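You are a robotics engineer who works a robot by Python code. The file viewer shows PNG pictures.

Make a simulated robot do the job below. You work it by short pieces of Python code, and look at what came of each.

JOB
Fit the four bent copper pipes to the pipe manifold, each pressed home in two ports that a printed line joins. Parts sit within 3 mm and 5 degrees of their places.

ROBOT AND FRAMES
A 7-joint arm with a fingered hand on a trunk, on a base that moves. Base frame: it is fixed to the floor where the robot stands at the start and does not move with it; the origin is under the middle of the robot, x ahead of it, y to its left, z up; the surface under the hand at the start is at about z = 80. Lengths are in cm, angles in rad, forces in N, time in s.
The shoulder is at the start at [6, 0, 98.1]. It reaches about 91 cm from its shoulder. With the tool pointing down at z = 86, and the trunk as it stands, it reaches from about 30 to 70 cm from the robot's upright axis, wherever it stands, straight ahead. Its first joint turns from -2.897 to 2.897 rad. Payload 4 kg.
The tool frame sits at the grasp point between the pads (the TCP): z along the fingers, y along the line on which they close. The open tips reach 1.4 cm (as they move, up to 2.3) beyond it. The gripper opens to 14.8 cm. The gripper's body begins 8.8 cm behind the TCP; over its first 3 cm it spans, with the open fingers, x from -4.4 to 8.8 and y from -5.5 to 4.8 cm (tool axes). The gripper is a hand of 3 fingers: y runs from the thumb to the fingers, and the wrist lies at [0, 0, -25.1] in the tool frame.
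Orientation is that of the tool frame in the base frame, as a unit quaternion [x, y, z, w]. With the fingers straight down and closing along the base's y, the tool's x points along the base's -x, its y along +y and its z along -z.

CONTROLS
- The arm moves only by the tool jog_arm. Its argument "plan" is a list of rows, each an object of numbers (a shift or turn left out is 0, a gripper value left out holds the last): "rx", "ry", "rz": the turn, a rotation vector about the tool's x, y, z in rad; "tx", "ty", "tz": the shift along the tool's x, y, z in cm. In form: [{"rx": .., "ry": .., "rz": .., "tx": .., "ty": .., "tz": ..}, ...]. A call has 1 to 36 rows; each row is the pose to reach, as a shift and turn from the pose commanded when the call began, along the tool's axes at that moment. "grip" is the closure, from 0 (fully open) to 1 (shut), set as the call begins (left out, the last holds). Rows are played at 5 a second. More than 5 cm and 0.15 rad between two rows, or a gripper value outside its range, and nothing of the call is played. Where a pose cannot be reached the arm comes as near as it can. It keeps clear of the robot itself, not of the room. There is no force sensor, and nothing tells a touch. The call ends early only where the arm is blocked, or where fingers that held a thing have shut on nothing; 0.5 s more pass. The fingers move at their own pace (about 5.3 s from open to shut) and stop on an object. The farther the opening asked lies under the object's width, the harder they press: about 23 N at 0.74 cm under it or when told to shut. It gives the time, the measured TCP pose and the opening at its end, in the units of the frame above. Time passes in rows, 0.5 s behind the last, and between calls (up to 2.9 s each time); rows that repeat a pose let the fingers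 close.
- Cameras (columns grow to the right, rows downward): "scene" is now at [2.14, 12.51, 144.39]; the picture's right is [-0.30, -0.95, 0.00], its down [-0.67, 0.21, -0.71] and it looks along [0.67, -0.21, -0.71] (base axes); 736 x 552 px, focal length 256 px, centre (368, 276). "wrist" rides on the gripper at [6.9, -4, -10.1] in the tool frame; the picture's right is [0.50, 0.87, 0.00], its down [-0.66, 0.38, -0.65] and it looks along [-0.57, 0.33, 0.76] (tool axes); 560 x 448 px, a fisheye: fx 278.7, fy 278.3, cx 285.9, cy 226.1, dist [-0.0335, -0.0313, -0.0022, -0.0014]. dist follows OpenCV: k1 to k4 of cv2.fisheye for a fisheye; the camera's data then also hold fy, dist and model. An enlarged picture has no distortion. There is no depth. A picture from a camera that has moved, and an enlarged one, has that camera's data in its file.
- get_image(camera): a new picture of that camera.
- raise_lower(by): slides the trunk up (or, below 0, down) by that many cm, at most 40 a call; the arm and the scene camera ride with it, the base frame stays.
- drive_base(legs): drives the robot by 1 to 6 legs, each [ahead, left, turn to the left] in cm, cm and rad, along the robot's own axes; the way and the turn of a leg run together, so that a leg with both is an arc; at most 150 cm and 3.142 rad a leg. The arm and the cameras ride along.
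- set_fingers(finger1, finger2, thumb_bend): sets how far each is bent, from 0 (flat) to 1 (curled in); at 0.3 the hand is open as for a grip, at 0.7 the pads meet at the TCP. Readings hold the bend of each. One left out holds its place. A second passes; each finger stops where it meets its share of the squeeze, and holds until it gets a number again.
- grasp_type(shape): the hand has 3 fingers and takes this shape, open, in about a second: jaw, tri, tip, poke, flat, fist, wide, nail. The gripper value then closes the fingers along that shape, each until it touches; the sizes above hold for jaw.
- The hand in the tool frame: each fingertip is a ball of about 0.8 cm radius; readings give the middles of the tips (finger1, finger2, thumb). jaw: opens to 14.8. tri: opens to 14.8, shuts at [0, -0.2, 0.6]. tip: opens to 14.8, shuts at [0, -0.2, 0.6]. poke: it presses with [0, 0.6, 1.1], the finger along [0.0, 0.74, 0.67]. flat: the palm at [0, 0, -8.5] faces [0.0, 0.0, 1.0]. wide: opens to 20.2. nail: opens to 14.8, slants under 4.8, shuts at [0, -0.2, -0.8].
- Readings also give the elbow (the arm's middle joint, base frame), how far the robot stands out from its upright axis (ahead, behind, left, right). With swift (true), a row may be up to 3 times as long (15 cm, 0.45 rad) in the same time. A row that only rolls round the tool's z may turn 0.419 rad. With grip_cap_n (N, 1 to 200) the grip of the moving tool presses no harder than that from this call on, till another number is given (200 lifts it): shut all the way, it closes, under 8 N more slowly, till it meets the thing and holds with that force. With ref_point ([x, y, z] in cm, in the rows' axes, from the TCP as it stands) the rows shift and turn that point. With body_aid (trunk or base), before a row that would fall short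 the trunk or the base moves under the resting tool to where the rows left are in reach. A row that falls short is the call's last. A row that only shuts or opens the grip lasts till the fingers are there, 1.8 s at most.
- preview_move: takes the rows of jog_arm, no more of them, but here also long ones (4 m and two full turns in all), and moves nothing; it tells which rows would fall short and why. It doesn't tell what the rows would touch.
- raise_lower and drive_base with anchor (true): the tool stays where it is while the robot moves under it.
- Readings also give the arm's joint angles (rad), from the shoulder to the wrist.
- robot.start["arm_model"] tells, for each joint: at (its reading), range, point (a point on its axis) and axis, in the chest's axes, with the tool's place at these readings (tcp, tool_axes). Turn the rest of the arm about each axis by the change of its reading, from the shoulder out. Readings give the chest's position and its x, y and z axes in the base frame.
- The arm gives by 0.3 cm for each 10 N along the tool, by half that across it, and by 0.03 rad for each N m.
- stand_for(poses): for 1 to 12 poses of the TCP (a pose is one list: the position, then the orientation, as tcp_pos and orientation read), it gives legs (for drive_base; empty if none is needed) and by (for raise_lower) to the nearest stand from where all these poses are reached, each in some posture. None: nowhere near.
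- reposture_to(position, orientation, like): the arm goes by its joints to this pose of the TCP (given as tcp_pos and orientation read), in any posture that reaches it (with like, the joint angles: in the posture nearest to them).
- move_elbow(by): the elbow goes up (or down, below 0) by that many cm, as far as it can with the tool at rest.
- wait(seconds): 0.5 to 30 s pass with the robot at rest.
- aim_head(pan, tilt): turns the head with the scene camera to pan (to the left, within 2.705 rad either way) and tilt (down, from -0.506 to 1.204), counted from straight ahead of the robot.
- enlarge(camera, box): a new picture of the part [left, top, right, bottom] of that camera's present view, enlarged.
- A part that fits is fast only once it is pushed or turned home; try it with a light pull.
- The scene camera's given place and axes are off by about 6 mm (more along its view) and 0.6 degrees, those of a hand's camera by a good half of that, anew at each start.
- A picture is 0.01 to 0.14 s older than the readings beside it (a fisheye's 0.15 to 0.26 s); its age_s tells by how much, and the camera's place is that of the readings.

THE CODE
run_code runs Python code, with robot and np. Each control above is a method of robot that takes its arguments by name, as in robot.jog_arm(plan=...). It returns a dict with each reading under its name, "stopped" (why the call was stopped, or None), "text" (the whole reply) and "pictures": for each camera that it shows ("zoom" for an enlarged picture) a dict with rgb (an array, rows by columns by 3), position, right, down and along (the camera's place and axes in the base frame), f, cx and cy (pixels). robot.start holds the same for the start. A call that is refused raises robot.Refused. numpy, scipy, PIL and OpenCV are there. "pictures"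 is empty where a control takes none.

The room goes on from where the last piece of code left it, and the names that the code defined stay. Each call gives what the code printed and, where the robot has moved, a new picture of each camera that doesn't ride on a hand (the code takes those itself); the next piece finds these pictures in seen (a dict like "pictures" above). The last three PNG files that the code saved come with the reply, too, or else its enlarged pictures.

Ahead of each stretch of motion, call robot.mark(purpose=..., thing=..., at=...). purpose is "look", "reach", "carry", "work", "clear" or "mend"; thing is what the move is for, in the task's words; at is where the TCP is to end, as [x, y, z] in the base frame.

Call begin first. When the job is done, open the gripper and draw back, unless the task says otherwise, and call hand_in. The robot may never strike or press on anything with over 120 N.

Request:
begin()

```text
The code runs in /workdir/runs/start0.
time_s: 0.0
tcp_pos: [39.49, -3.0, 114.58]
orientation: [0.0, 1.0, 0.0, 0.0]
finger_gap: 14.81
shape: jaw
bend: [0.3, 0.3, 0.3]
fingertips: [[7.12, 4.09, 0.6], [-7.07, 4.08, 0.61], [-0.05, -8.22, 0.65]]
joint angles: [-0.211, -0.051, -0.284, 1.491, -0.014, 1.7, -1.646]
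elbow: [8.32, -0.62, 131.96]
trunk travel left (down, up): [-41.6, 17.4]
robot x, y, heading: [-0.14, 0.25, -0.003]
stands out: [47.7, 28.5, 31.7, 26.1]
chest position: [-0.01, -0.03, 98.05]
chest axes: [[1.0, 0.0, 0.0], [0.0, 1.0, -0.0001], [0.0, 0.0001, 1.0]]
head pan, tilt: [-0.309, 0.787]
at 0 s; pictures: scene
```

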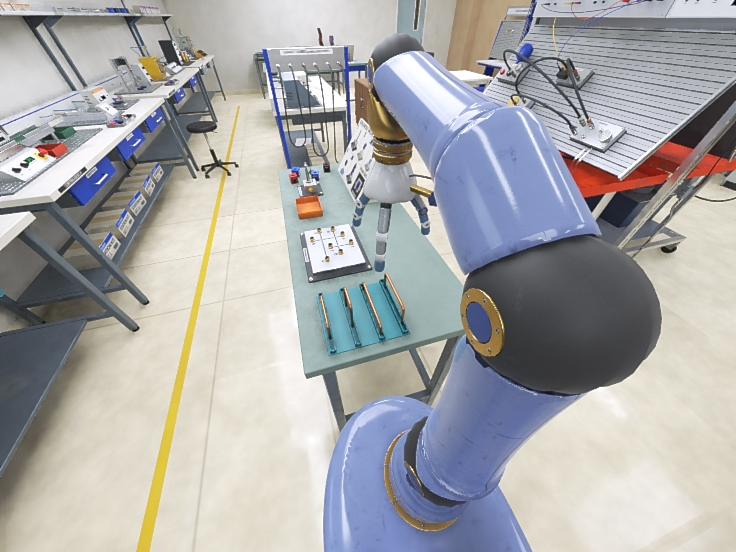

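```python
from PIL import Image
import json
print({k:(v if k!='pictures' else None) for k,v in robot.start.items()})
def save(p,name):
    Image.fromarray(p['rgb']).save(name)
def info(p):
    return {k:v for k,v in p.items() if k!='rgb'}
r=robot.enlarge(camera='scene',box=[290,210,390,290]); z1=r['pictures']['zoom']; save(z1,'z1.png'); print(info(z1), z1['rgb'].shape)
r=robot.enlarge(camera='scene',box=[305,265,425,365]); z2=r['pictures']['zoom']; save(z2,'z2.png'); print(info(z2))
r=robot.get_image(camera='wrist'); w0=r['pictures']['wrist']; save(w0,'w0.png'); print(info(w0))
```

```text
{'stopped': None, 'text': 'time_s: 0.0\ntcp_pos: [39.49, -3.0, 114.58]\norientation: [0.0, 1.0, 0.0, 0.0]\nfinger_gap: 14.81\nshape: jaw\nbend: [0.3, 0.3, 0.3]\nfingertips: [[7.12, 4.09, 0.6], [-7.07, 4.08, 0.61], [-0.05, -8.22, 0.65]]\njoint angles: [-0.211, -0.051, -0.284, 1.491, -0.014, 1.7, -1.646]\nelbow: [8.32, -0.62, 131.96]\ntrunk travel left (down, up): [-41.6, 17.4]\nrobot x, y, heading: [-0.14, 0.25, -0.003]\nstands out: [47.7, 28.5, 31.7, 26.1]\nchest position: [-0.01, -0.03, 98.05]\nchest axes: [[1.0, 0.0, 0.0], [0.0, 1.0, -0.0001], [0.0, 0.0001, 1.0]]\nhead pan, tilt: [-0.309, 0.787]', 'time_s': 0.0, 'tcp_pos': [39.49, -3.0, 114.58], 'orientation': [0.0, 1.0, 0.0, 0.0], 'finger_gap': 14.81, 'shape': 'jaw', 'bend': [0.3, 0.3, 0.3], 'fingertips': [[7.12, 4.09, 0.6], [-7.07, 4.08, 0.61], [-0.05, -8.22, 0.65]], 'joint angles': [-0.211, -0.051, -0.284, 1.491, -0.014, 1.7, -1.646], 'elbow': [8.32, -0.62, 131.96], 'trunk travel left (down, up)': [-41.6, 17.4], 'robot x, y, heading': [-0.14, 0.25, -0.003], 'stands out': [47.7, 28.5, 31.7, 26.1], 'chest position': [-0.01, -0.03, 98.05], 'chest axes': [[1.0, 0.0, 0.0], [0.0, 1.0, -0.0001], [0.0, 0.0001, 1.0]], 'head pan, tilt': [-0.309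, 0.787], 'pictures': None, 'arm_model': {'at': [-0.21084, -0.05079, -0.28449, 1.49051, -0.01431, 1.69995, -1.64602], 'range': [[-2.86234, 2.86234], [-1.46608, 2.05949], [-2.56563, 2.56563], [0.03491, 2.56563], [-2.86234, 2.86234], [-2.00713, 2.00713], [-3.00197, 3.00197]], 'point': [[6.0, 0.0, -16.17], [6.0, -0.01, 0.02], [5.5, -0.11, 10.1], [7.96, -0.64, 33.81], [17.72, -1.42, 38.77], [39.47, -3.06, 41.6], [39.47, -3.06, 34.6]], 'axis': [[0.0, 0.0001, -1.0], [-0.2092, 0.9779, 0.0001], [-0.0497, -0.0107, 0.9987], [0.0733, 0.9972, 0.0143], [0.9889, -0.0745, 0.1287], [0.0751, 0.9972, 0.0002], [0.0, 0.0002, -1.0]], 'slides': [False, False, False, False, False, False, False], 'tcp': [39.47, -3.06, 16.53], 'tool_axes': [[-1.0, 0.0, 0.0], [0.0, 1.0, 0.0002], [0.0, 0.0002, -1.0]]}}
{'position': array([  2.14,  12.51, 144.39]), 'right': array([-3.032e-01, -9.529e-01,  1.000e-04]), 'down': array([-0.6747,  0.2146, -0.7062]), 'along': array([ 0.673 , -0.2142, -0.708 ]), 'f': 1770.2, 'cx': 561.2, 'cy': 455.4, 'age_s': 0.03} (552, 736, 3)
{'position': array([  2.14,  12.51, 144.39]), 'right': array([-3.032e-01, -9.529e-01,  1.000e-04]), 'down': array([-0.6747,  0.2146, -0.7062]), 'along': array([ 0.673 , -0.2142, -0.708 ]), 'f': 1416.1, 'cx': 384.6, 'cy': 60.7, 'age_s': 0.03}
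{'position': array([ 32.64,  -7.02, 124.65]), 'right': array([-5.006e-01,  8.656e-01, -2.000e-04]), 'down': array([0.6549, 0.3788, 0.6539]), 'along': array([ 0.5661,  0.3273, -0.7565]), 'f': 278.7, 'cx': 285.9, 'cy': 226.1, 'fy': 278.3, 'dist': array([-0.0335, -0.0313, -0.0022, -0.0014]), 'model': 'fisheye', 'age_s': 0.192}
at 0 s; pictures: z1.png, z2.png, w0.png
```

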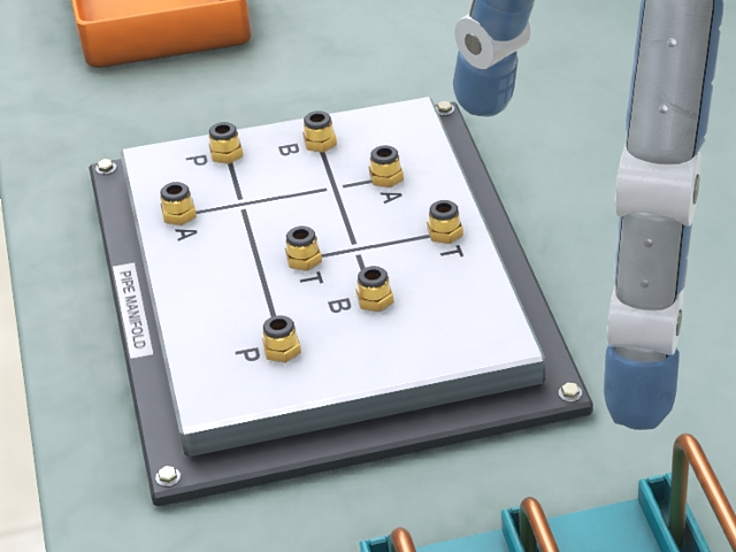

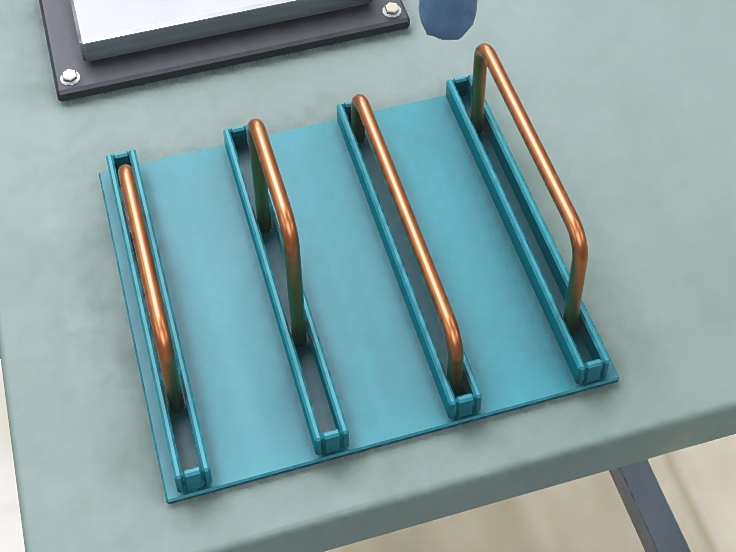

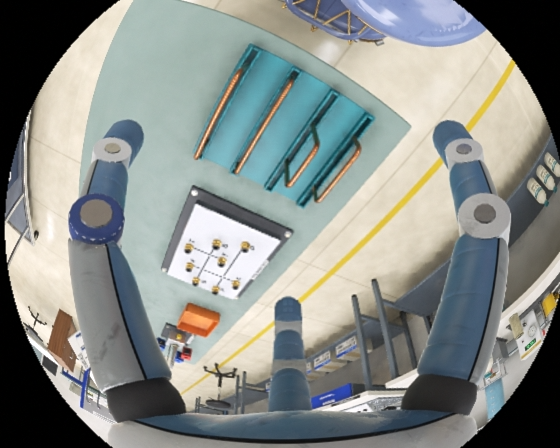

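```python
r=robot.enlarge(camera='wrist',box=[165,190,295,310]); wz1=r['pictures']['zoom']; save(wz1,'wz1.png'); print(info(wz1), wz1['rgb'].shape)
r=robot.enlarge(camera='wrist',box=[185,35,385,215]); wz2=r['pictures']['zoom']; save(wz2,'wz2.png'); print(info(wz2))
```

```text
{'position': array([ 32.64,  -7.02, 124.65]), 'right': array([-5.006e-01,  8.656e-01, -2.000e-04]), 'down': array([0.6549, 0.3788, 0.6539]), 'along': array([ 0.5661,  0.3273, -0.7565]), 'f': 1075.6, 'cx': 523.2, 'cy': 173.6, 'age_s': 0.192} (560, 560, 3)
{'position': array([ 32.64,  -7.02, 124.65]), 'right': array([-5.006e-01,  8.656e-01, -2.000e-04]), 'down': array([0.6549, 0.3788, 0.6539]), 'along': array([ 0.5661,  0.3273, -0.7565]), 'f': 583.4, 'cx': 282.9, 'cy': 559.8, 'age_s': 0.192}
at 0 s; pictures: wz1.png, wz2.png
```

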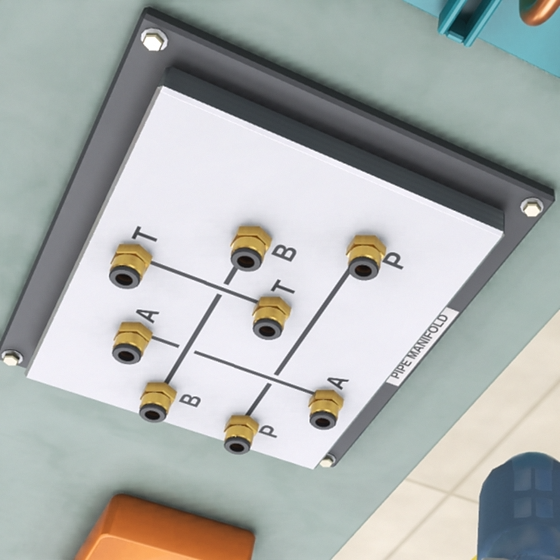

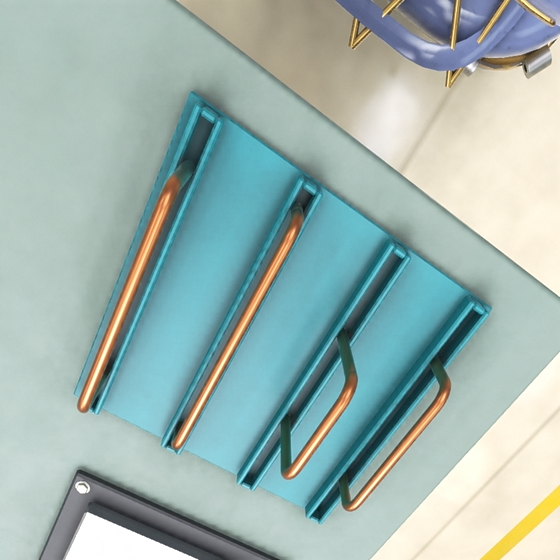

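```python
import cv2
from scipy.spatial.transform import Rotation as Rot
from scipy.optimize import least_squares
def ray(p,u,v):
    if p.get('model')=='fisheye':
        K=np.array([[p['f'],0,p['cx']],[0,p['fy'],p['cy']],[0,0,1]])
        x,y=cv2.fisheye.undistortPoints(np.array([[[u,v]]],float),K,np.array(p['dist'],float))[0,0]
    else:
        x=(u-p['cx'])/p['f']; y=(v-p['cy'])/p['f']
    d=x*np.array(p['right'])+y*np.array(p['down'])+np.array(p['along'])
    return np.array(p['position'],float), d/np.linalg.norm(d)
def proj(p,X):
    X=np.atleast_2d(X)-np.array(p['position'])
    c=np.stack([X@np.array(p['right']),X@np.array(p['down']),X@np.array(p['along'])],1)
    if p.get('model')=='fisheye':
        rr=np.hypot(c[:,0],c[:,1]); th=np.arctan2(rr,c[:,2]); k=p['dist']
        td=th*(1+k[0]*th**2+k[1]*th**4+k[2]*th**6+k[3]*th**8)
        return np.stack([p['cx']+p['f']*td*c[:,0]/rr,p['cy']+p['fy']*td*c[:,1]/rr],1)
    return np.stack([p['cx']+p['f']*c[:,0]/c[:,2],p['cy']+p['f']*c[:,1]/c[:,2]],1)
def tri(obs):
    A=np.zeros((3,3));b=np.zeros(3);R=[]
    for p,(u,v) in obs:
        o,d=ray(p,u,v);M=np.eye(3)-np.outer(d,d);A+=M;b+=M@o;R.append((o,M))
    X=np.linalg.solve(A,b)
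    return X,[float(np.linalg.norm(M@(X-o))) for o,M in R]
def onz(p,uv,z):
    o,d=ray(p,*uv);return o+d*(z-o[2])/d[2]
np.set_printoptions(precision=2,suppress=True,linewidth=150)
S={'Pf':(223,129),'Bf':(317,118),'Ar':(384,152),'Al':(175,189),'Tr':(443,207),'Tl':(301,233),'Bn':(372,273),'Pn':(279,324)}
W={'Tr':(124,277),'Bn':(246,259),'Pn':(364,268),'Tl':(268,327),'Ar':(127,353),'Bf':(152,411),'Pf':(237,445),'Al':(322,419)}
P0={}
for k in S:
    X,e=tri([(z1,S[k]),(wz1,W[k])]);P0[k]=X;print(k,X,np.round(e,2))
for a,b in [('Pf','Pn'),('Bf','Bn'),('Al','Ar'),('Tl','Tr')]:
    d=P0[a]-P0[b];print(a,np.linalg.norm(d[:2]),np.degrees(np.arctan2(d[1],d[0])))
print('bolts')
for s,w in [((167,474),(532,208)),((570,391),(153,41)),((444,107),(12,358)),((106,165),(327,462))]:
    print(tri([(z1,s),(wz1,w)]))
print('plate')
for s,w in [((184,433),(503,231)),((543,361),(161,86)),((429,97),(27,378)),((123,150),(314,468))]:
    print(tri([(z1,s),(wz1,w)]))
print('rack')
for s,w in [((168,501),(491,308)),((618,379),(191,91))]:
    print(tri([(z2,s),(wz2,w)]))
print('pipes')
for s,w in [((125,170),(350,505)),((168,365),(446,392)),((256,124),(290,473)),((291,240),(352,380)),((359,99),(179,443)),((455,350),(297,220)),((484,49),(85,406)),((580,243),(172,185))]:
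    print(tri([(z2,s),(wz2,w)]))
```

```text
Pf [87.99  5.32 86.59] [0.16 0.16]
Bf [87.72 -0.02 86.35] [0.11 0.11]
Ar [83.02 -2.83 86.57] [0.12 0.12]
Al [83.41  8.79 86.38] [0.13 0.13]
Tr [77.42 -4.71 86.37] [0.13 0.13]
Tl [77.27  3.07 86.51] [0.09 0.09]
Bn [73.09  0.24 86.36] [0.11 0.11]
Pn [70.59  5.62 86.41] [0.15 0.15]
Pf 17.395384838705187 -0.9699463333637117
Bf 14.626511348350286 -1.0150962011886377
Al 11.628093383004007 88.07123913656933
Tl 7.776591575370731 91.16432083778442
bolts
(array([65.62, 12.6 , 82.73]), [0.2004102351481166, 0.20041023514811734])
(array([65.55, -8.  , 82.47]), [0.20611771115001754, 0.2061177111500097])
(array([90.97, -8.25, 83.41]), [0.18421738479136654, 0.18421738479137778])
(array([91.19, 12.07, 83.5 ]), [0.2524487349914392, 0.25244873499141735])
plate
(array([66.52, 11.37, 84.32]), [0.1916115584187879, 0.19161155841876162])
(array([66.59, -6.87, 84.  ]), [0.2258890579578345, 0.22588905795786182])
(array([89.49, -7.03, 85.36]), [0.23319821744474228, 0.23319821744473174])
(array([90.2 , 10.95, 84.94]), [0.21890005253623393, 0.21890005253620534])
rack
(array([36.88, 12.51, 81.42]), [0.1723989649562596, 0.1723989649562701])
(array([ 36.61, -10.97,  81.12]), [0.11594070332671609, 0.11594070332672761])
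pipes
(array([53.02, 10.83, 87.18]), [0.10076020975500789, 0.10076020975500984])
(array([41.87, 11.35, 85.9 ]), [0.6545694753185115, 0.6545694753185244])
(array([50.81,  4.02, 90.87]), [0.13615203887143762, 0.13615203887144162])
(array([43.51,  4.15, 90.24]), [0.10714237962851546, 0.10714237962852247])
(array([55.47, -2.84, 85.81]), [0.12153329746960817, 0.12153329746961217])
(array([38.62, -2.64, 84.76]), [0.11877029700019784, 0.11877029700019612])
(array([54.02, -9.66, 89.15]), [0.16909580748349326, 0.16909580748350084])
(array([39.9 , -9.5 , 89.01]), [0.04683511256187419, 0.04683511256187809])
at 0 s; pictures: none, as the robot has not moved
```

```python
s0=robot.get_image(camera='scene')['pictures']['scene']
for uv in [(305,375),(278,168),(462,330),(295,300)]:
    print('table',onz(s0,uv,80.5))
for uv in [(343,430),(135,328),(146,302),(85,320),(0,470),(143,550),(238,107),(220,172)]:
    print('floor',uv,onz(s0,uv,0))
tiles0=[]
for box in [[185,35,285,135],[180,100,280,200],[260,60,360,160],[255,120,355,220],[175,220,265,305]]:
    tiles0.append(robot.enlarge(camera='wrist',box=box)['pictures']['zoom'])
Image.fromarray(np.vstack([np.hstack([t['rgb'] for t in tiles0[:2]]),np.hstack([t['rgb'] for t in tiles0[2:4]])])).save('a.png')
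save(tiles0[4],'b.png')
def qdown(yaw):
    # tool z down, tool x at azimuth yaw
    x=np.array([np.cos(yaw),np.sin(yaw),0]);z=np.array([0,0,-1.]);y=np.cross(z,x)
    return Rot.from_matrix(np.stack([x,y,z],1))
poses=[[47,-2.8,85,*qdown(np.pi).as_quat()],[47,11,87,*qdown(np.pi).as_quat()],[47,-9.6,100,*qdown(np.pi).as_quat()],[79,5.5,88,*qdown(np.pi).as_quat()],[83,3,90,*qdown(np.pi/2).as_quat()],[77,-1,104,*qdown(np.pi/2).as_quat()]]
print(robot.stand_for(poses=[[float(a) for a in p] for p in poses])['text'])
r=robot.enlarge(camera='scene',box=[250,330,550,552]); save(r['pictures']['zoom'],'c.png')
```

```text
table [33.87 19.2  80.5 ]
table [167.58  17.14  80.5 ]
table [ 33.45 -26.14  80.5 ]
table [59.6  18.87 80.5 ]
floor (343, 430) [40.08 13.47  0.  ]
floor (135, 328) [139.81 130.38   0.  ]
floor (146, 302) [162.71 129.61   0.  ]
floor (85, 320) [157.42 164.68   0.  ]
floor (0, 470) [ 71.61 165.38   0.  ]
floor (143, 550) [23.69 96.52  0.  ]
floor (238, 107) [758.24  88.26   0.  ]
floor (220, 172) [386.12  97.63   0.  ]
legs: [[60.0, 37.5, 0.0]]
by: 10.0
at 0 s; pictures: scene, a.png, b.png, c.png
```

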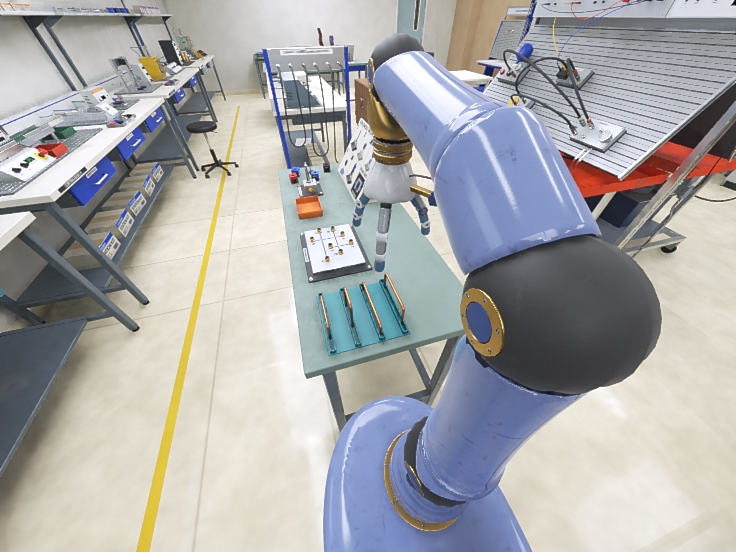

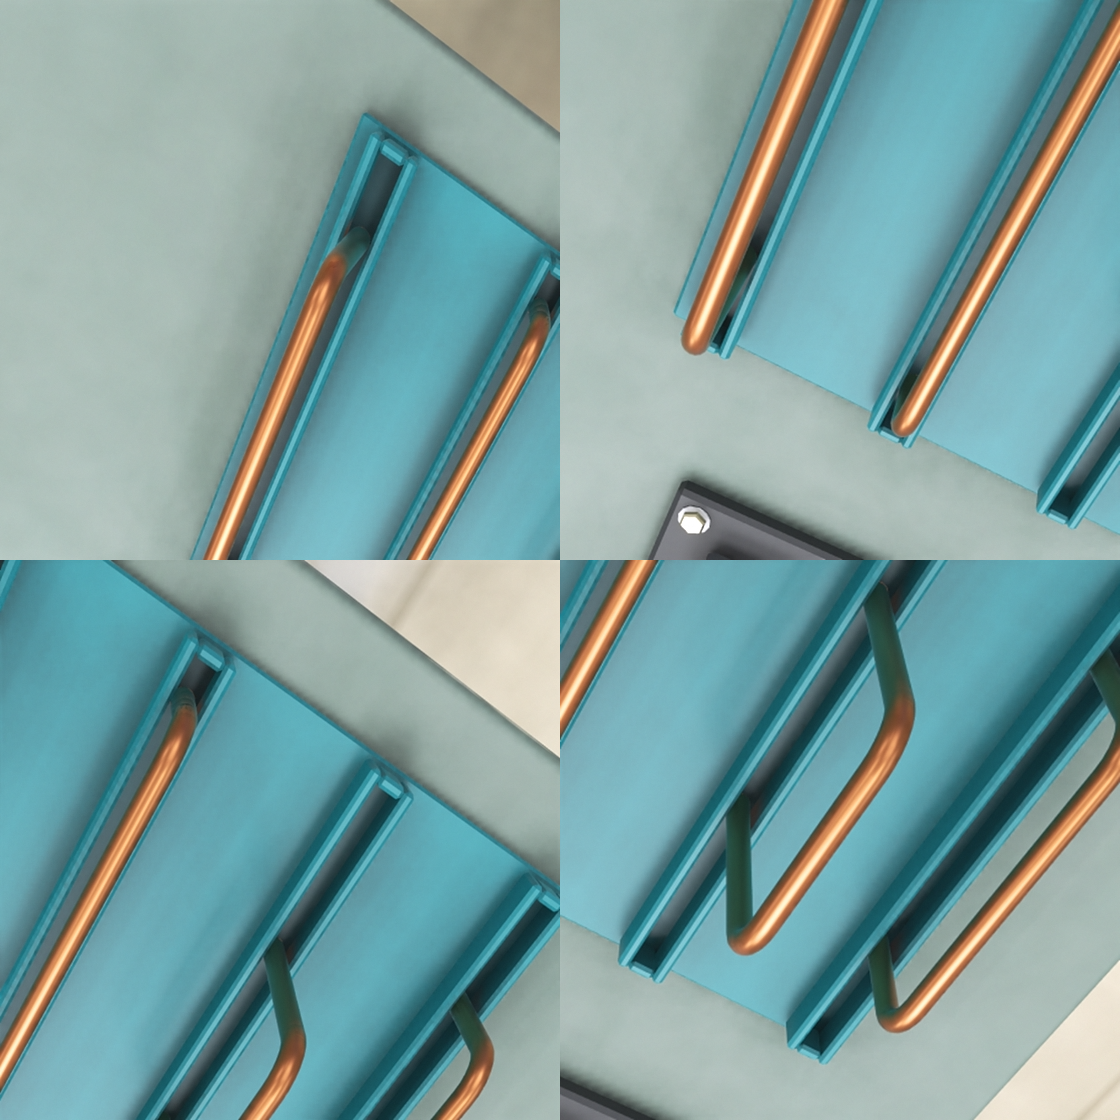

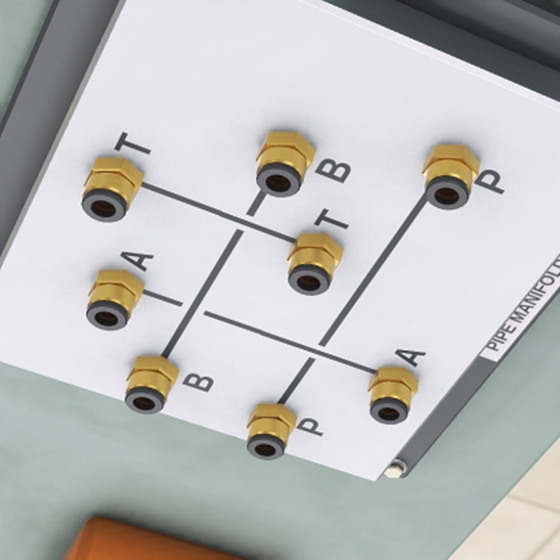

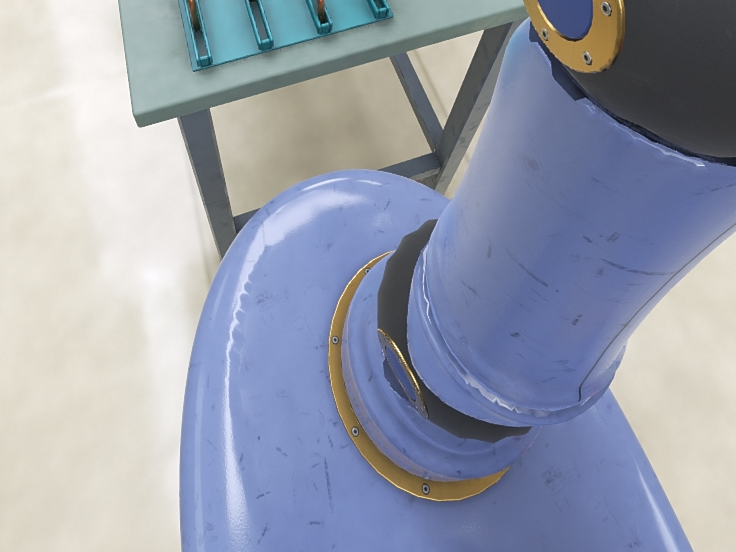

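```python
robot.mark(purpose='reach',thing='lowest, longest copper pipe (P)',at=[47,-3.2,85.5])
r=robot.drive_base(legs=[[0,22,0],[0,49.5,-1.5708],[0,31.5,0]])
print(r['text'])
last=r
```

```text
time_s: 8.1
tcp_pos: [60.51, 14.43, 114.7]
orientation: [0.707, 0.707, -0.001, 0.0]
finger_gap: 14.81
shape: jaw
bend: [0.3, 0.3, 0.3]
fingertips: [[7.12, 4.09, 0.6], [-7.07, 4.08, 0.61], [-0.05, -8.22, 0.65]]
joint angles: [-0.211, -0.051, -0.284, 1.491, -0.014, 1.7, -1.646]
elbow: [62.84, 45.95, 132.07]
trunk travel left (down, up): [-41.6, 17.4]
robot x, y, heading: [63.06, 54.21, -1.574]
stands out: [47.7, 31.9, 31.8, 28.6]
chest position: [63.56, 53.85, 98.07]
chest axes: [[-0.0005, -1.0, 0.0], [1.0, -0.0005, -0.0003], [0.0003, 0.0, 1.0]]
head pan, tilt: [-0.309, 0.787]
cut short: leg 2
at 8 s; pictures: scene
```

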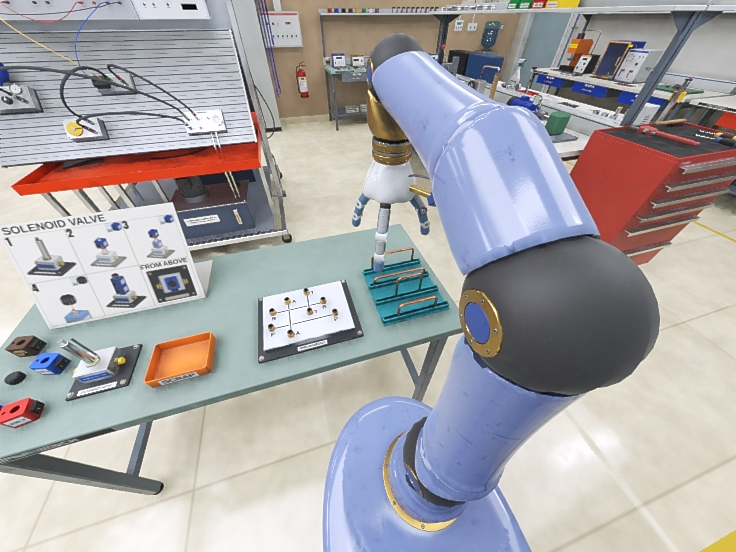

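```python
print({k:v for k,v in last.items() if k not in('text','pictures')})
def Z(cam,box): return robot.enlarge(camera=cam,box=[float(b) for b in box])['pictures']['zoom']
z3=Z('scene',[250,275,370,365]); z4=Z('scene',[345,238,465,328])
w1=robot.get_image(camera='wrist')['pictures']['wrist']
print(info(z3),info(z4),info(w1))
save(z3,'a.png');save(z4,'b.png');save(w1,'c.png')
```

```text
{'stopped': None, 'time_s': 8.1, 'tcp_pos': [60.51, 14.43, 114.7], 'orientation': [0.707, 0.707, -0.001, 0.0], 'finger_gap': 14.81, 'shape': 'jaw', 'bend': [0.3, 0.3, 0.3], 'fingertips': [[7.12, 4.09, 0.6], [-7.07, 4.08, 0.61], [-0.05, -8.22, 0.65]], 'joint angles': [-0.211, -0.051, -0.284, 1.491, -0.014, 1.7, -1.646], 'elbow': [62.84, 45.95, 132.07], 'trunk travel left (down, up)': [-41.6, 17.4], 'robot x, y, heading': [63.06, 54.21, -1.574], 'stands out': [47.7, 31.9, 31.8, 28.6], 'chest position': [63.56, 53.85, 98.07], 'chest axes': [[-0.0005, -1.0, 0.0], [1.0, -0.0005, -0.0003], [0.0003, 0.0, 1.0]], 'head pan, tilt': [-0.309, 0.787], 'cut short': 'leg 2'}
{'position': array([ 76.05,  51.73, 144.39]), 'right': array([-0.95,  0.3 ,  0.  ]), 'down': array([ 0.21,  0.67, -0.71]), 'along': array([-0.21, -0.67, -0.71]), 'f': 1573.5, 'cx': 723.7, 'cy': 6.1, 'age_s': 0.039} {'position': array([ 76.05,  51.73, 144.39]), 'right': array([-0.95,  0.3 ,  0.  ]), 'down': array([ 0.21,  0.67, -0.71]), 'along': array([-0.21, -0.67, -0.71]), 'f': 1573.5, 'cx': 141.1, 'cy': 233.1, 'age_s': 0.039} {'position': array([ 56.49,  21.27, 124.65]), 'right': array([ 0.87,  0.5 , -0.  ]), 'down': array([ 0.38, -0.66,  0.65]), 'along': array([ 0.33, -0.57, -0.76]), 'f': 278.7, 'cx': 285.9, 'cy': 226.1, 'fy': 278.3, 'dist': array([-0.03, -0.03, -0.  , -0.  ]), 'model': 'fisheye', 'age_s': 0.168}
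at 8 s; pictures: a.png, b.png, c.png
```

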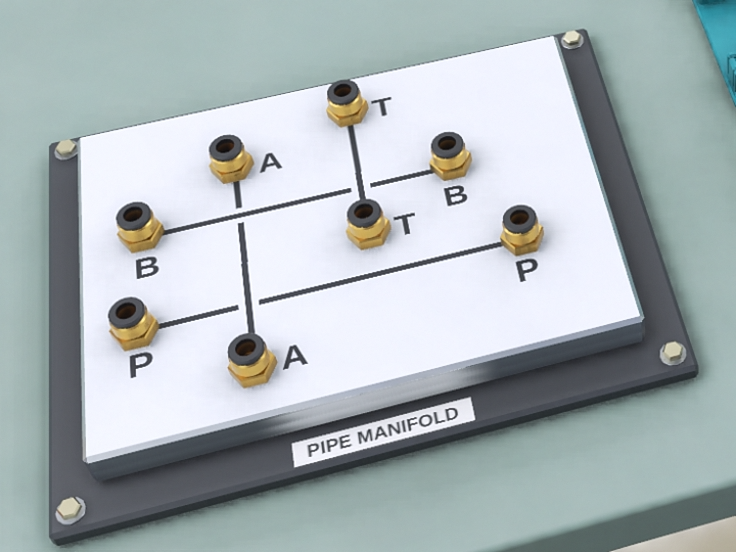

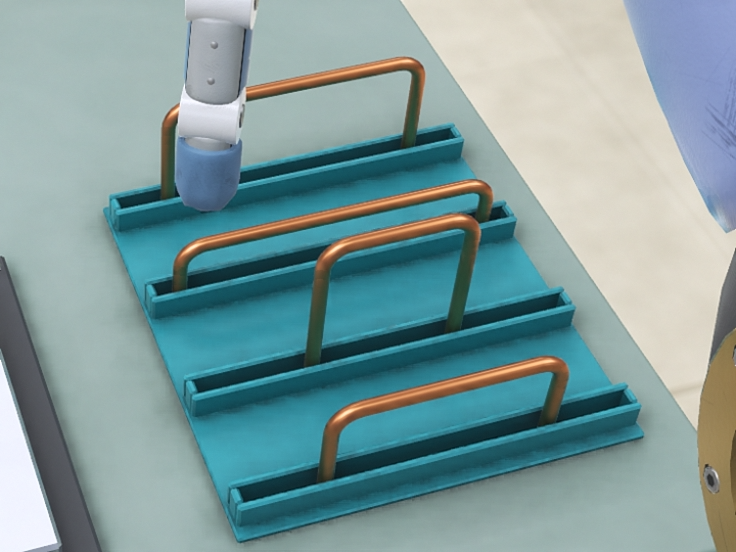

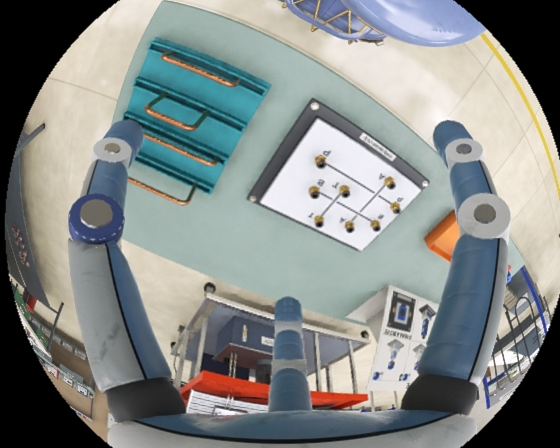

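```python
wz3=Z('wrist',[305,140,410,245]); wz4=Z('wrist',[120,35,280,215]); wz5=Z('wrist',[240,85,440,265])
save(wz3,'a.png');save(wz4,'b.png');save(wz5,'c.png')
print(info(wz3),info(wz4),info(wz5))
```

```text
{'position': array([ 56.49,  21.27, 124.65]), 'right': array([ 0.87,  0.5 , -0.  ]), 'down': array([ 0.38, -0.66,  0.65]), 'along': array([ 0.33, -0.57, -0.76]), 'f': 1290.2, 'cx': -88.6, 'cy': 457.7, 'age_s': 0.168} {'position': array([ 56.49,  21.27, 124.65]), 'right': array([ 0.87,  0.5 , -0.  ]), 'down': array([ 0.38, -0.66,  0.65]), 'along': array([ 0.33, -0.57, -0.76]), 'f': 528.4, 'cx': 537.2, 'cy': 580.8, 'age_s': 0.168} {'position': array([ 56.49,  21.27, 124.65]), 'right': array([ 0.87,  0.5 , -0.  ]), 'down': array([ 0.38, -0.66,  0.65]), 'along': array([ 0.33, -0.57, -0.76]), 'f': 617.2, 'cx': 114.1, 'cy': 434.6, 'age_s': 0.168}
at 8 s; pictures: a.png, b.png, c.png
```

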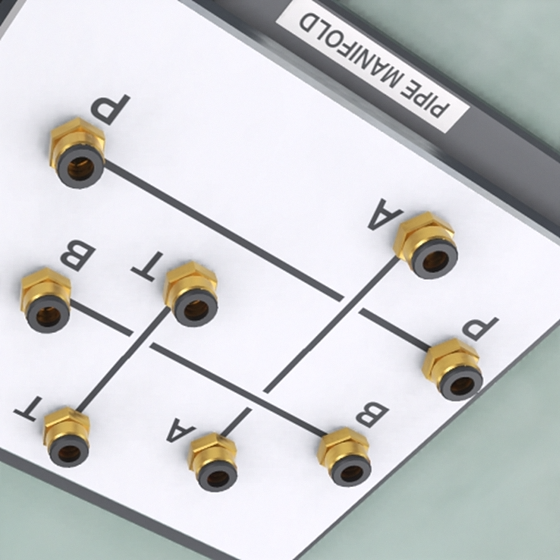

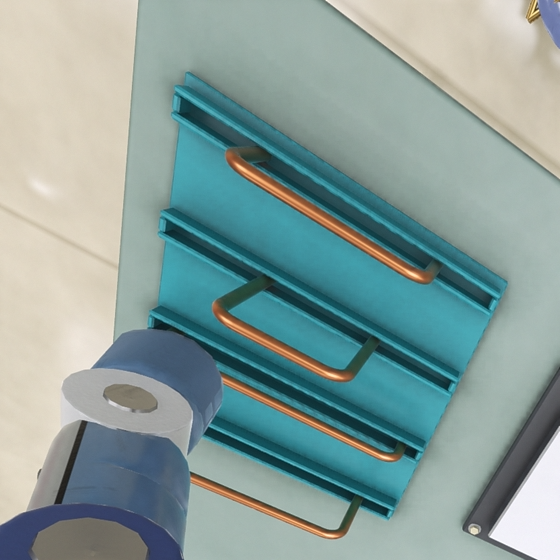

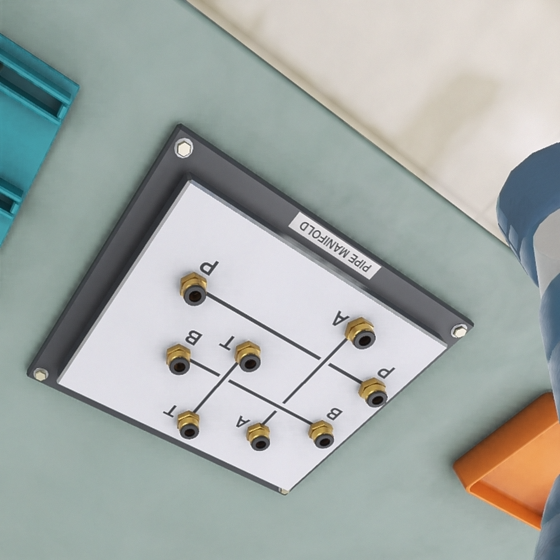

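```python
from scipy.ndimage import map_coordinates, gaussian_filter
def samp(p,uv,sig=0):
    im=p['rgb'].astype(float)
    if sig: im=gaussian_filter(im,(sig,sig,0))
    return np.stack([map_coordinates(im[...,c],[uv[...,1],uv[...,0]],order=1,mode='nearest') for c in range(3)],-1)
def rect(p,C,half=1.3,n=131):
    g=np.linspace(-half,half,n);xx,yy=np.meshgrid(g,g)
    X=np.stack([C[0]+xx,C[1]-yy,np.full_like(xx,C[2])],-1).reshape(-1,3)
    return samp(p,proj(p,X).reshape(n,n,2))
S3={'Pf':(128,312),'Bf':(134,214),'Ar':(228,146),'Al':(247,348),'Tr':(344,91),'Tl':(365,211),'Bn':(448,143),'Pn':(520,217)}
W3={'Pn':(80,167),'Bn':(47,314),'Tl':(196,309),'Tr':(68,452),'Ar':(218,477),'Bf':(351,473),'Pf':(461,384),'Al':(435,260)}
W1={'Tr':(103,205),'Bn':(281,179),'Pn':(447,192),'Tl':(311,280),'Ar':(107,315),'Bf':(144,399),'Pf':(265,447),'Al':(390,410)}
rows=[]
for p,D in [(z1,S),(tiles0[4],W1),(z3,S3),(wz3,W3)]:
    rows.append(np.hstack([rect(p,onz(p,D[k],86.0)) for k in S]))
im=np.vstack(rows); Image.fromarray((255*(im/255)**0.6).astype(np.uint8)).save('a.png')
```

```text
at 8 s; pictures: a.png
```

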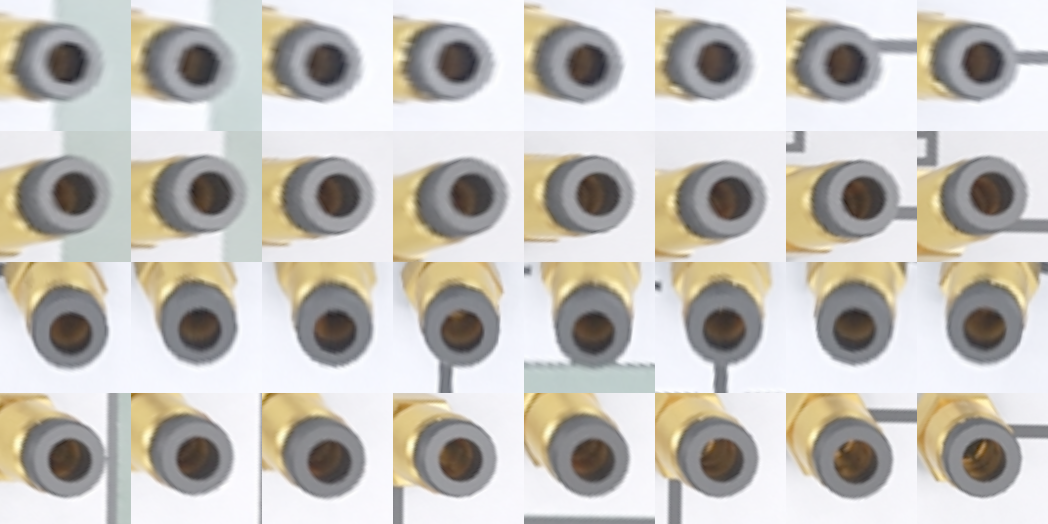

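```python
def fitport(p,uv,z=86.0,r0=0.425,win=0.16,ret=False,angmask=None):
    C=onz(p,uv,z); 
    im=gaussian_filter(p['rgb'][...,2].astype(float),0.7)
    ang=np.linspace(0,2*np.pi,48,endpoint=False)
    if angmask is not None: ang=ang[angmask(ang)]
    rr=r0
    for it in range(4):
        w=win if it<2 else win*0.6
        t=np.linspace(rr-w,rr+w,41)
        X=np.stack([C[0]+np.outer(np.cos(ang),t),C[1]+np.outer(np.sin(ang),t),np.full((len(ang),41),z)],-1)
        q=proj(p,X.reshape(-1,3)); I=map_coordinates(im,[q[:,1],q[:,0]],order=3,mode='nearest').reshape(len(ang),41)
        g=np.gradient(np.minimum(I,110),axis=1); j=g[:,1:-1].argmax(1)+1
        E=X[np.arange(len(ang)),j]
        s=least_squares(lambda a:np.r_[np.hypot(E[:,0]-a[0],E[:,1]-a[1])-a[2],(a[2]-r0)],[C[0],C[1],rr],loss='cauchy',f_scale=0.02)
        C=np.array([s.x[0],s.x[1],z]);rr=s.x[2]
    return proj(p,C)[0],rr,np.median(np.abs(s.fun))
OBS=[]  # (view id, cam, picture, point name, uv, sigma px)
for vid,cam,p,D in [('s0','s',z1,S),('w0','w',tiles0[4],W1),('s1','s',z3,S3),('w1','w',wz3,W3)]:
    for k in S:
        uv,rr,e=fitport(p,D[k]); OBS.append((vid,cam,p,k,uv,0.4))
        print(vid,k,uv-np.array(D[k]),round(rr,3),round(e,3))
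man=[('s0','s',z1,{'b0':(167,473),'b1':(570,390),'b2':(444,106),'b3':(106,164),'c0':(184,433),'c1':(543,361),'c2':(429,97),'c3':(123,150)}),
('w0','w',wz1,{'b0':(533,210),'b1':(153,43),'b2':(11,359),'b3':(327,464),'c0':(503,231),'c1':(161,86),'c2':(27,378),'c3':(314,468)}),
('s1','s',z3,{'b0':(674,351),'b1':(573,37),'b2':(65,146),'b3':(69,508),'c0':(643,318),'c1':(555,35),'c2':(79,137),'c3':(85,462)}),
('w1','w',wz5,{'b0':(184,149),'b1':(40,375),'b3':(461,331),'c0':(189,180),'c1':(57,383),'c2':(280,490),'c3':(448,344)}),
('s0','s',z2,{'r0':(168,500),'r1':(618,377),'r3':(99,173)}),('w0','w',wz2,{'r0':(491,308),'r1':(191,92)}),
('s1','s',z4,{'r0':(644,434),'r3':(238,541),'r2':(104,209)}),('w1','w',wz4,{'r0':(187,73),'r3':(507,284)})]
for vid,cam,p,D in man:
    for k,uv in D.items(): OBS.append((vid,cam,p,k,np.array(uv,float),1.5))
def corr(p,e):
    # e: 3 shift (camera axes, cm) + 3 turn (camera axes, rad)
    M=np.stack([p['right'],p['down'],p['along']],1); U,_,Vt=np.linalg.svd(M);M=U@Vt
    q=dict(p); q['position']=np.array(p['position'])+M@e[:3]
    M2=M@Rot.from_rotvec(e[3:6]).as_matrix(); q['right'],q['down'],q['along']=M2.T
    return q
PORTS=list(S)
def bundle(OBS,verbose=True,sv=(0.04,0.0012)):
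    names=sorted({o[3] for o in OBS}); vids=sorted({o[0] for o in OBS})
    X0=np.array([tri([(o[2],o[4]) for o in OBS if o[3]==n])[0] for n in names])
    groups={}
    for o in OBS: groups.setdefault(id(o[2]),[]).append(o)
    pi=[names.index(k) for k in PORTS]
    def un(x): return {'s':x[:6],'w':x[6:12]},x[12:12+6*len(vids)].reshape(-1,6),x[12+6*len(vids):].reshape(-1,3)
    def res(x,split=False):
        E,V,X=un(x);out=[]
        for g in groups.values():
            vid,cam,p=g[0][:3]; q=corr(p,E[cam]+V[vids.index(vid)])
            out.append(((proj(q,X[[names.index(o[3]) for o in g]])-np.array([o[4] for o in g]))/np.array([[o[5]] for o in g])).ravel())
        if split: return [(g[0][0],round(float(np.sqrt((o**2).mean())),2)) for g,o in zip(groups.values(),out)]
        out+= [E['s']/np.array([.4,.4,.7,.007,.007,.007]),E['w']/np.array([.22,.22,.4,.004,.004,.004]),(V/np.array([sv[0]]*3+[sv[1]]*3)).ravel(),(X[pi,2]-X[pi,2].mean())/0.005]
        return np.concatenate(out)
    s=least_squares(res,np.r_[np.zeros(12+6*len(vids)),X0.ravel()],x_scale='jac',loss='soft_l1',f_scale=2)
    E,V,X=un(s.x); sd=np.sqrt(np.diag(np.linalg.inv(s.jac.T@s.jac)))
    if verbose:
        print(res(s.x,True))
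        for c in 'sw': print(c,E[c][:3],np.degrees(E[c][3:]),'sd',un(sd)[0][c][:3],np.degrees(un(sd)[0][c][3:]))
        for v,a in zip(vids,V): print(v,a[:3],np.degrees(a[3:]))
        for n,a,b in zip(names,X,un(sd)[2]): print(n,a,b)
    return E,dict(zip(vids,V)),dict(zip(names,X))
E,V,PT=bundle(OBS)
for a,b in [('Pf','Pn'),('Bf','Bn'),('Al','Ar'),('Tl','Tr')]:
    d=PT[a]-PT[b];print(a,np.linalg.norm(d[:2]),np.degrees(np.arctan2(d[1],d[0])))
```

```text
s0 Pf [-0.99 -0.25] 0.427 0.005
s0 Bf [-0.17 -0.51] 0.422 0.005
s0 Ar [-0.18  0.11] 0.429 0.005
s0 Al [-1.13  0.22] 0.427 0.005
s0 Tr [0.12 0.36] 0.427 0.004
s0 Tl [-0.87  0.72] 0.427 0.005
s0 Bn [0.13 1.22] 0.429 0.005
s0 Pn [-1.13 -0.06] 0.428 0.004
w0 Pf [-0.14  2.7 ] 0.44 0.004
w0 Bf [-0.58  4.23] 0.44 0.005
w0 Ar [-1.12  3.48] 0.441 0.0
w0 Al [-1.88  3.78] 0.44 0.005
w0 Tr [-0.2   3.47] 0.442 0.005
w0 Tl [-2.86  2.78] 0.44 0.005
w0 Bn [-3.32  4.01] 0.441 0.0
w0 Pn [-0.75  3.8 ] 0.441 0.005
s1 Pf [-2.68 -1.68] 0.43 0.0
s1 Bf [-1.67 -0.37] 0.431 0.005
s1 Ar [-3.44 -0.56] 0.431 0.005
s1 Al [-2.01 -1.09] 0.43 0.005
s1 Tr [-1.98 -1.23] 0.428 0.004
s1 Tl [-1.85 -0.43] 0.431 0.001
s1 Bn [-1.48 -0.45] 0.433 0.005
s1 Pn [-1.1  -0.33] 0.431 0.004
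w1 Pf [0.87 1.8 ] 0.437 0.0
w1 Bf [0.49 0.46] 0.437 0.001
w1 Ar [-0.29  1.68] 0.439 0.0
w1 Al [0.3  1.34] 0.438 0.0
w1 Tr [0.92 1.55] 0.437 0.0
w1 Tl [-0.09  1.27] 0.438 0.004
w1 Bn [0.98 2.61] 0.439 0.004
w1 Pn [0.32 1.55] 0.44 0.0
code9:54: RuntimeWarning: invalid value encountered in sqrt
  E,V,X=un(s.x); sd=np.sqrt(np.diag(np.linalg.inv(s.jac.T@s.jac)))
[('s0', 0.48), ('w0', 0.13), ('s1', 0.3), ('w1', 0.07), ('w0', 0.42), ('w1', 1.43), ('s0', 0.17), ('w0', 0.09), ('s1', 0.23), ('w1', 0.3)]
s [-0.11 -0.17 -0.68] [-0.29 -0.1   0.12] sd [0.21 0.24 0.57] [0.09 0.15 0.15]
w [-0.19 -0.05  0.22] [0.34 0.12 0.15] sd [0.12 0.18 0.29] [0.08 0.13 0.15]
s0 [-0.   -0.   -0.01] [-0.   -0.   -0.01]
s1 [-0.   -0.    0.01] [-0.01  0.    0.01]
w0 [-0.01 -0.    0.01] [0.03 0.   0.01]
w1 [ 0.   -0.   -0.01] [-0.    0.01  0.  ]
Al [84.97  9.21 84.96] [0.23 0.15 0.34]
Ar [84.78 -2.83 84.96] [0.23 0.1  0.34]
Bf [89.34  0.11 84.96] [0.26 0.12 0.34]
Bn [74.3   0.35 84.96] [0.14 0.08 0.34]
Pf [89.92  5.61 84.96] [0.27 0.14 0.34]
Pn [71.88  5.9  84.96] [0.13 0.11 0.34]
Tl [78.86  3.29 84.96] [0.18 0.11 0.34]
Tr [78.74 -4.74 84.96] [0.18 0.09 0.34]
b0 [66.46 13.04 81.51] [0.11 0.16 0.36]
b1 [66.1  -8.01 81.52] [0.11 0.08 0.37]
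b2 [93.2  -8.49 81.47] [0.31 0.14 0.37]
b3 [93.51 12.62 81.54] [0.31 0.2  0.37]
c0 [67.52 11.8  82.89] [0.12 0.15 0.36]
c1 [67.21 -6.93 83.  ] [0.12 0.08 0.36]
c2 [92.   -7.26 83.18] [0.3  0.14 0.36]
c3 [92.43 11.49 82.95] [0.3  0.19 0.36]
r0 [36.98 12.88 80.45] [0.2  0.17 0.37]
r1 [ 36.62 -11.01  80.5 ] [0.21 0.13 0.44]
r2 [ 76.5   52.87 145.85] [nan nan nan]
r3 [58.92 12.55 80.37] [0.1  0.16 0.38]
Pf 18.043170578428562 -0.9180504674179861
Bf 15.036988184376138 -0.9269038187633196
Al 12.033640331050249 89.09334869172692
Tl 8.02226862737979 89.09750301497844
at 8 s; pictures: none, as the robot has not moved
```

```python
OBS=[o for o in OBS if o[3]!='r2']
E,V,PT=bundle(OBS,verbose=False)
def uline(L,H,Rb,step=0.25,cut=0.0):
    # origin at bar middle, x along bar, z up, legs down to -H
    P=[];T=[]
    for sg in(-1,1):
        for x in np.arange(step/2,L/2-1.3,step): P.append([sg*x,0,0]);T.append([1,0,0])
        for a in np.linspace(0.1,np.pi/2-0.1,7):
            P.append([sg*(L/2-Rb+Rb*np.sin(a)),0,-Rb+Rb*np.cos(a)]);T.append([sg*np.cos(a),0,-np.sin(a)])
        for z in np.arange(1.4,H-cut,step*0.6): P.append([sg*L/2,0,-z]);T.append([0,0,1])
    return np.array(P,float),np.array(T,float)
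def sil(p,C,R,P,T,r):
    X=C+P@R.T;Tw=T@R.T;v=X-p['position'];n=np.cross(Tw,v);sn=np.linalg.norm(n,axis=1)/np.linalg.norm(v,axis=1);n/=np.linalg.norm(n,axis=1)[:,None]
    c=proj(p,X);t=proj(p,X+0.01*Tw)-c;t/=np.linalg.norm(t,axis=1)[:,None]
    a=proj(p,X+r*n);b=proj(p,X-r*n);m=np.stack([-t[:,1],t[:,0]],1);m*=np.sign(((a-c)*m).sum(1))[:,None]
    sc=((a-c)*m).sum(1)/r
    return np.r_[a,b],np.r_[m,-m],np.r_[sc,sc]
def edgeim(p,k=0.6):
    im=p['rgb'].astype(float);return gaussian_filter(im[...,2]-k*im[...,0],0.8)
def findedges(im,q,m,sc,w,thr=4):
    t=np.linspace(-1,1,41);W=np.maximum(w*sc,2.0)
    U=q[:,None,:]+m[:,None,:]*(W[:,None]*t)[...,None]
    f=lambda U:map_coordinates(im,[U[...,1],U[...,0]],order=1,mode='nearest')
    g=(f(U+m[:,None,:])-f(U-m[:,None,:]))/2;j=g.argmax(1);i=np.arange(len(q))
    ok=(g[i,j]>thr)&(j>0)&(j<40)&(q[:,0]>3)&(q[:,1]>3)&(q[:,0]<im.shape[1]-4)&(q[:,1]<im.shape[0]-4)
    return U[i,j],ok
def draw(p,pts,col=(255,0,0),im=None,k=2):
    if im is None: im=cv2.resize(p['rgb'],None,fx=k,fy=k,interpolation=cv2.INTER_CUBIC)
    for u,v in pts:
        if abs(u)<5000 and abs(v)<5000: cv2.circle(im,(int(round((u+.5)*k-.5)),int(round((v+.5)*k-.5))),1,col,-1)
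    return im
def fitrack(pics,x0,L,wins=(0.5,0.35,0.2,0.12,0.08)):
    x=np.array(list(x0)+[0,0,-0.016,L,1.2,0.4]);ims=[edgeim(p) for p in pics]
    H=x0[2]-80.4
    def mod(x): 
        P,T=uline(x[6],H,x[7],cut=2.0);return x[:3],Rot.from_rotvec(x[3:6]).as_matrix(),P,T,x[8]
    for w in wins:
        Ed=[]
        for p,im in zip(pics,ims):
            q,m,sc=sil(p,*mod(x));e,ok=findedges(im,q,m,sc,w);Ed.append((e,ok,m,sc))
        def res(x,split=False):
            M=mod(x);o=[(((sil(p,*M)[0]-e)*m).sum(1)/sc)[ok] for p,(e,ok,m,sc) in zip(pics,Ed)]
            return o if split else np.concatenate(o)
        x=least_squares(res,x,loss='cauchy',f_scale=w/4).x
    print(np.round(x[:3],2),np.degrees(x[3:6]),np.round(x[6:],3).tolist(),[round(float(np.median(abs(o))),3) for o in res(x,True) if len(o)])
    return x,mod(x)
pics=[corr(z2,E['s']+V['s0']),corr(z4,E['s']+V['s1']),corr(wz2,E['w']+V['w0']),corr(wz4,E['w']+V['w1'])]
RK={};MD={}
ini={'A':((146,265),(445,387)),'T':((274,180),(398,233)),'P':((407,222),(333,215)),'B':((531,142),(293,85))}
SPAN={'P':18,'A':12,'B':15,'T':8}
for k in ini:
    X,e=tri([(pics[0],ini[k][0]),(pics[1],ini[k][1])]);print(k,X,e)
    RK[k],MD[k]=fitrack(pics,X,SPAN[k])
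for p,n in zip(pics[1:],'abc'):
    Image.fromarray(draw(p,np.vstack([sil(p,*MD[k])[0] for k in MD]))).save(n+'.png')
```

```text
A [47.67 11.   85.61] [0.38256008828446963, 0.3825600882844682]
[47.93 11.3  86.56] [ 0.05  0.04 -0.97] [12.01, 1.413, 0.38] [0.018, 0.011, 0.012, 0.011]
T [47.68  4.06 89.68] [0.18592097330333607, 0.1859209733033317]
Traceback (most recent call last):
  File "code10", line 54, in <module>
    RK[k],MD[k]=fitrack(pics,X,SPAN[k])
                ~~~~~~~^^^^^^^^^^^^^^^^
  File "code10", line 45, in fitrack
    x=least_squares(res,x,loss='cauchy',f_scale=w/4).x
      ~~~~~~~~~~~~~^^^^^^^^^^^^^^^^^^^^^^^^^^^^^^^^^
  File "code10", line 43, in res
    M=mod(x);o=[(((sil(p,*M)[0]-e)*m).sum(1)/sc)[ok] for p,(e,ok,m,sc) in zip(pics,Ed)]
                   ~~~~~~~~~~~~^~
ValueError: operands could not be broadcast together with shapes (224,2) (232,2)
at 8 s; pictures: none, as the robot has not moved
```

```python
def uline(L,H,Rb,step=0.25,cut=0.0):
    P=[];T=[];n=int((round(L)/2-1.5)/step)
    for sg in(-1,1):
        for x in np.linspace(step/2,L/2-1.5,n): P.append([sg*x,0,0]);T.append([1,0,0])
        for a in np.linspace(0.1,np.pi/2-0.1,9):
            P.append([sg*(L/2-Rb+Rb*np.sin(a)),0,-Rb+Rb*np.cos(a)]);T.append([sg*np.cos(a),0,-np.sin(a)])
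        for z in np.arange(1.5,H-cut,step*0.6): P.append([sg*L/2,0,-z]);T.append([0,0,1])
    return np.array(P,float),np.array(T,float)
for k in ini:
    X,e=tri([(pics[0],ini[k][0]),(pics[1],ini[k][1])]);print(k,X,e)
    RK[k],MD[k]=fitrack(pics,X,SPAN[k])
for p,n in zip(pics[1:],'abc'):
    Image.fromarray(draw(p,np.vstack([sil(p,*MD[k])[0] for k in MD]))).save(n+'.png')
```

```text
A [47.67 11.   85.61] [0.38256008828446963, 0.3825600882844682]
[47.93 11.3  86.56] [ 0.03  0.04 -0.97] [12.004, 1.417, 0.38] [0.021, 0.012, 0.011, 0.011]
T [47.68  4.06 89.68] [0.18592097330333607, 0.1859209733033317]
Traceback (most recent call last):
  File "code11", line 12, in <module>
    RK[k],MD[k]=fitrack(pics,X,SPAN[k])
                ~~~~~~~^^^^^^^^^^^^^^^^
  File "code10", line 45, in fitrack
    x=least_squares(res,x,loss='cauchy',f_scale=w/4).x
      ~~~~~~~~~~~~~^^^^^^^^^^^^^^^^^^^^^^^^^^^^^^^^^
  File "code10", line 43, in res
    M=mod(x);o=[(((sil(p,*M)[0]-e)*m).sum(1)/sc)[ok] for p,(e,ok,m,sc) in zip(pics,Ed)]
                   ~~~~~~~~~~~~^~
ValueError: operands could not be broadcast together with shapes (224,2) (232,2)
at 8 s; pictures: none, as the robot has not moved
```

```python
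def fitrack(pics,x0,L,wins=(0.6,0.5,0.35,0.2,0.12,0.08)):
    x=np.array(list(x0)+[0,0,-0.016,L,1.4,0.4]);ims=[edgeim(p) for p in pics];xi=x.copy()
    H=x0[2]-80.4
    def mod(x): 
        P,T=uline(np.clip(x[6],L-.45,L+.45),H,x[7],cut=2.0);return x[:3],Rot.from_rotvec(x[3:6]).as_matrix(),P,T,x[8]
    for w in wins:
        Ed=[]
        for p,im in zip(pics,ims):
            q,m,sc=sil(p,*mod(x));e,ok=findedges(im,q,m,sc,w);Ed.append((e,ok,m,sc))
        def res(x,split=False):
            M=mod(x);o=[(((sil(p,*M)[0]-e)*m).sum(1)/sc)[ok] for p,(e,ok,m,sc) in zip(pics,Ed)]
            return o if split else np.concatenate(o)
        n=3 if w>0.4 else 6 if w>0.15 else 9
        x[:n]=least_squares(lambda a:res(np.r_[a,x[n:]]),x[:n],loss='cauchy',f_scale=w/4).x
    print(np.round(x[:3],2),np.degrees(x[3:6]),np.round(x[6:],3).tolist(),[round(float(np.median(abs(o))),3) for o in res(x,True) if len(o)])
    return x,mod(x)
for k,X in {'A':[47.93,11.3,86.56],'T':[47.8,4.3,90.4],'P':[47.7,-2.7,84.7],'B':[47.6,-9.7,88.5]}.items():
    RK[k],MD[k]=fitrack(pics,np.array(X),SPAN[k])
for p,n in zip(pics[1:],'abc'):
    Image.fromarray(draw(p,np.vstack([sil(p,*MD[k])[0] for k in MD]))).save(n+'.png')
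```

```text
[47.93 11.3  86.56] [-0.12  0.01 -0.98] [12.006, 1.418, 0.38] [0.021, 0.013, 0.011, 0.011]
[47.79  4.27 90.17] [-0.01 -0.1  -1.  ] [8.017, 1.431, 0.373] [0.015, 0.015, 0.026, 0.019]
[47.69 -2.74 84.77] [ 0.06 -0.01 -0.93] [18.026, 1.441, 0.37] [0.011, 0.016, 0.009, 0.015]
[47.58 -9.76 88.37] [-0.12  0.04 -0.92] [15.02, 1.417, 0.376] [0.016, 0.012, 0.012, 0.015]
at 8 s; pictures: a.png, b.png, c.png
```

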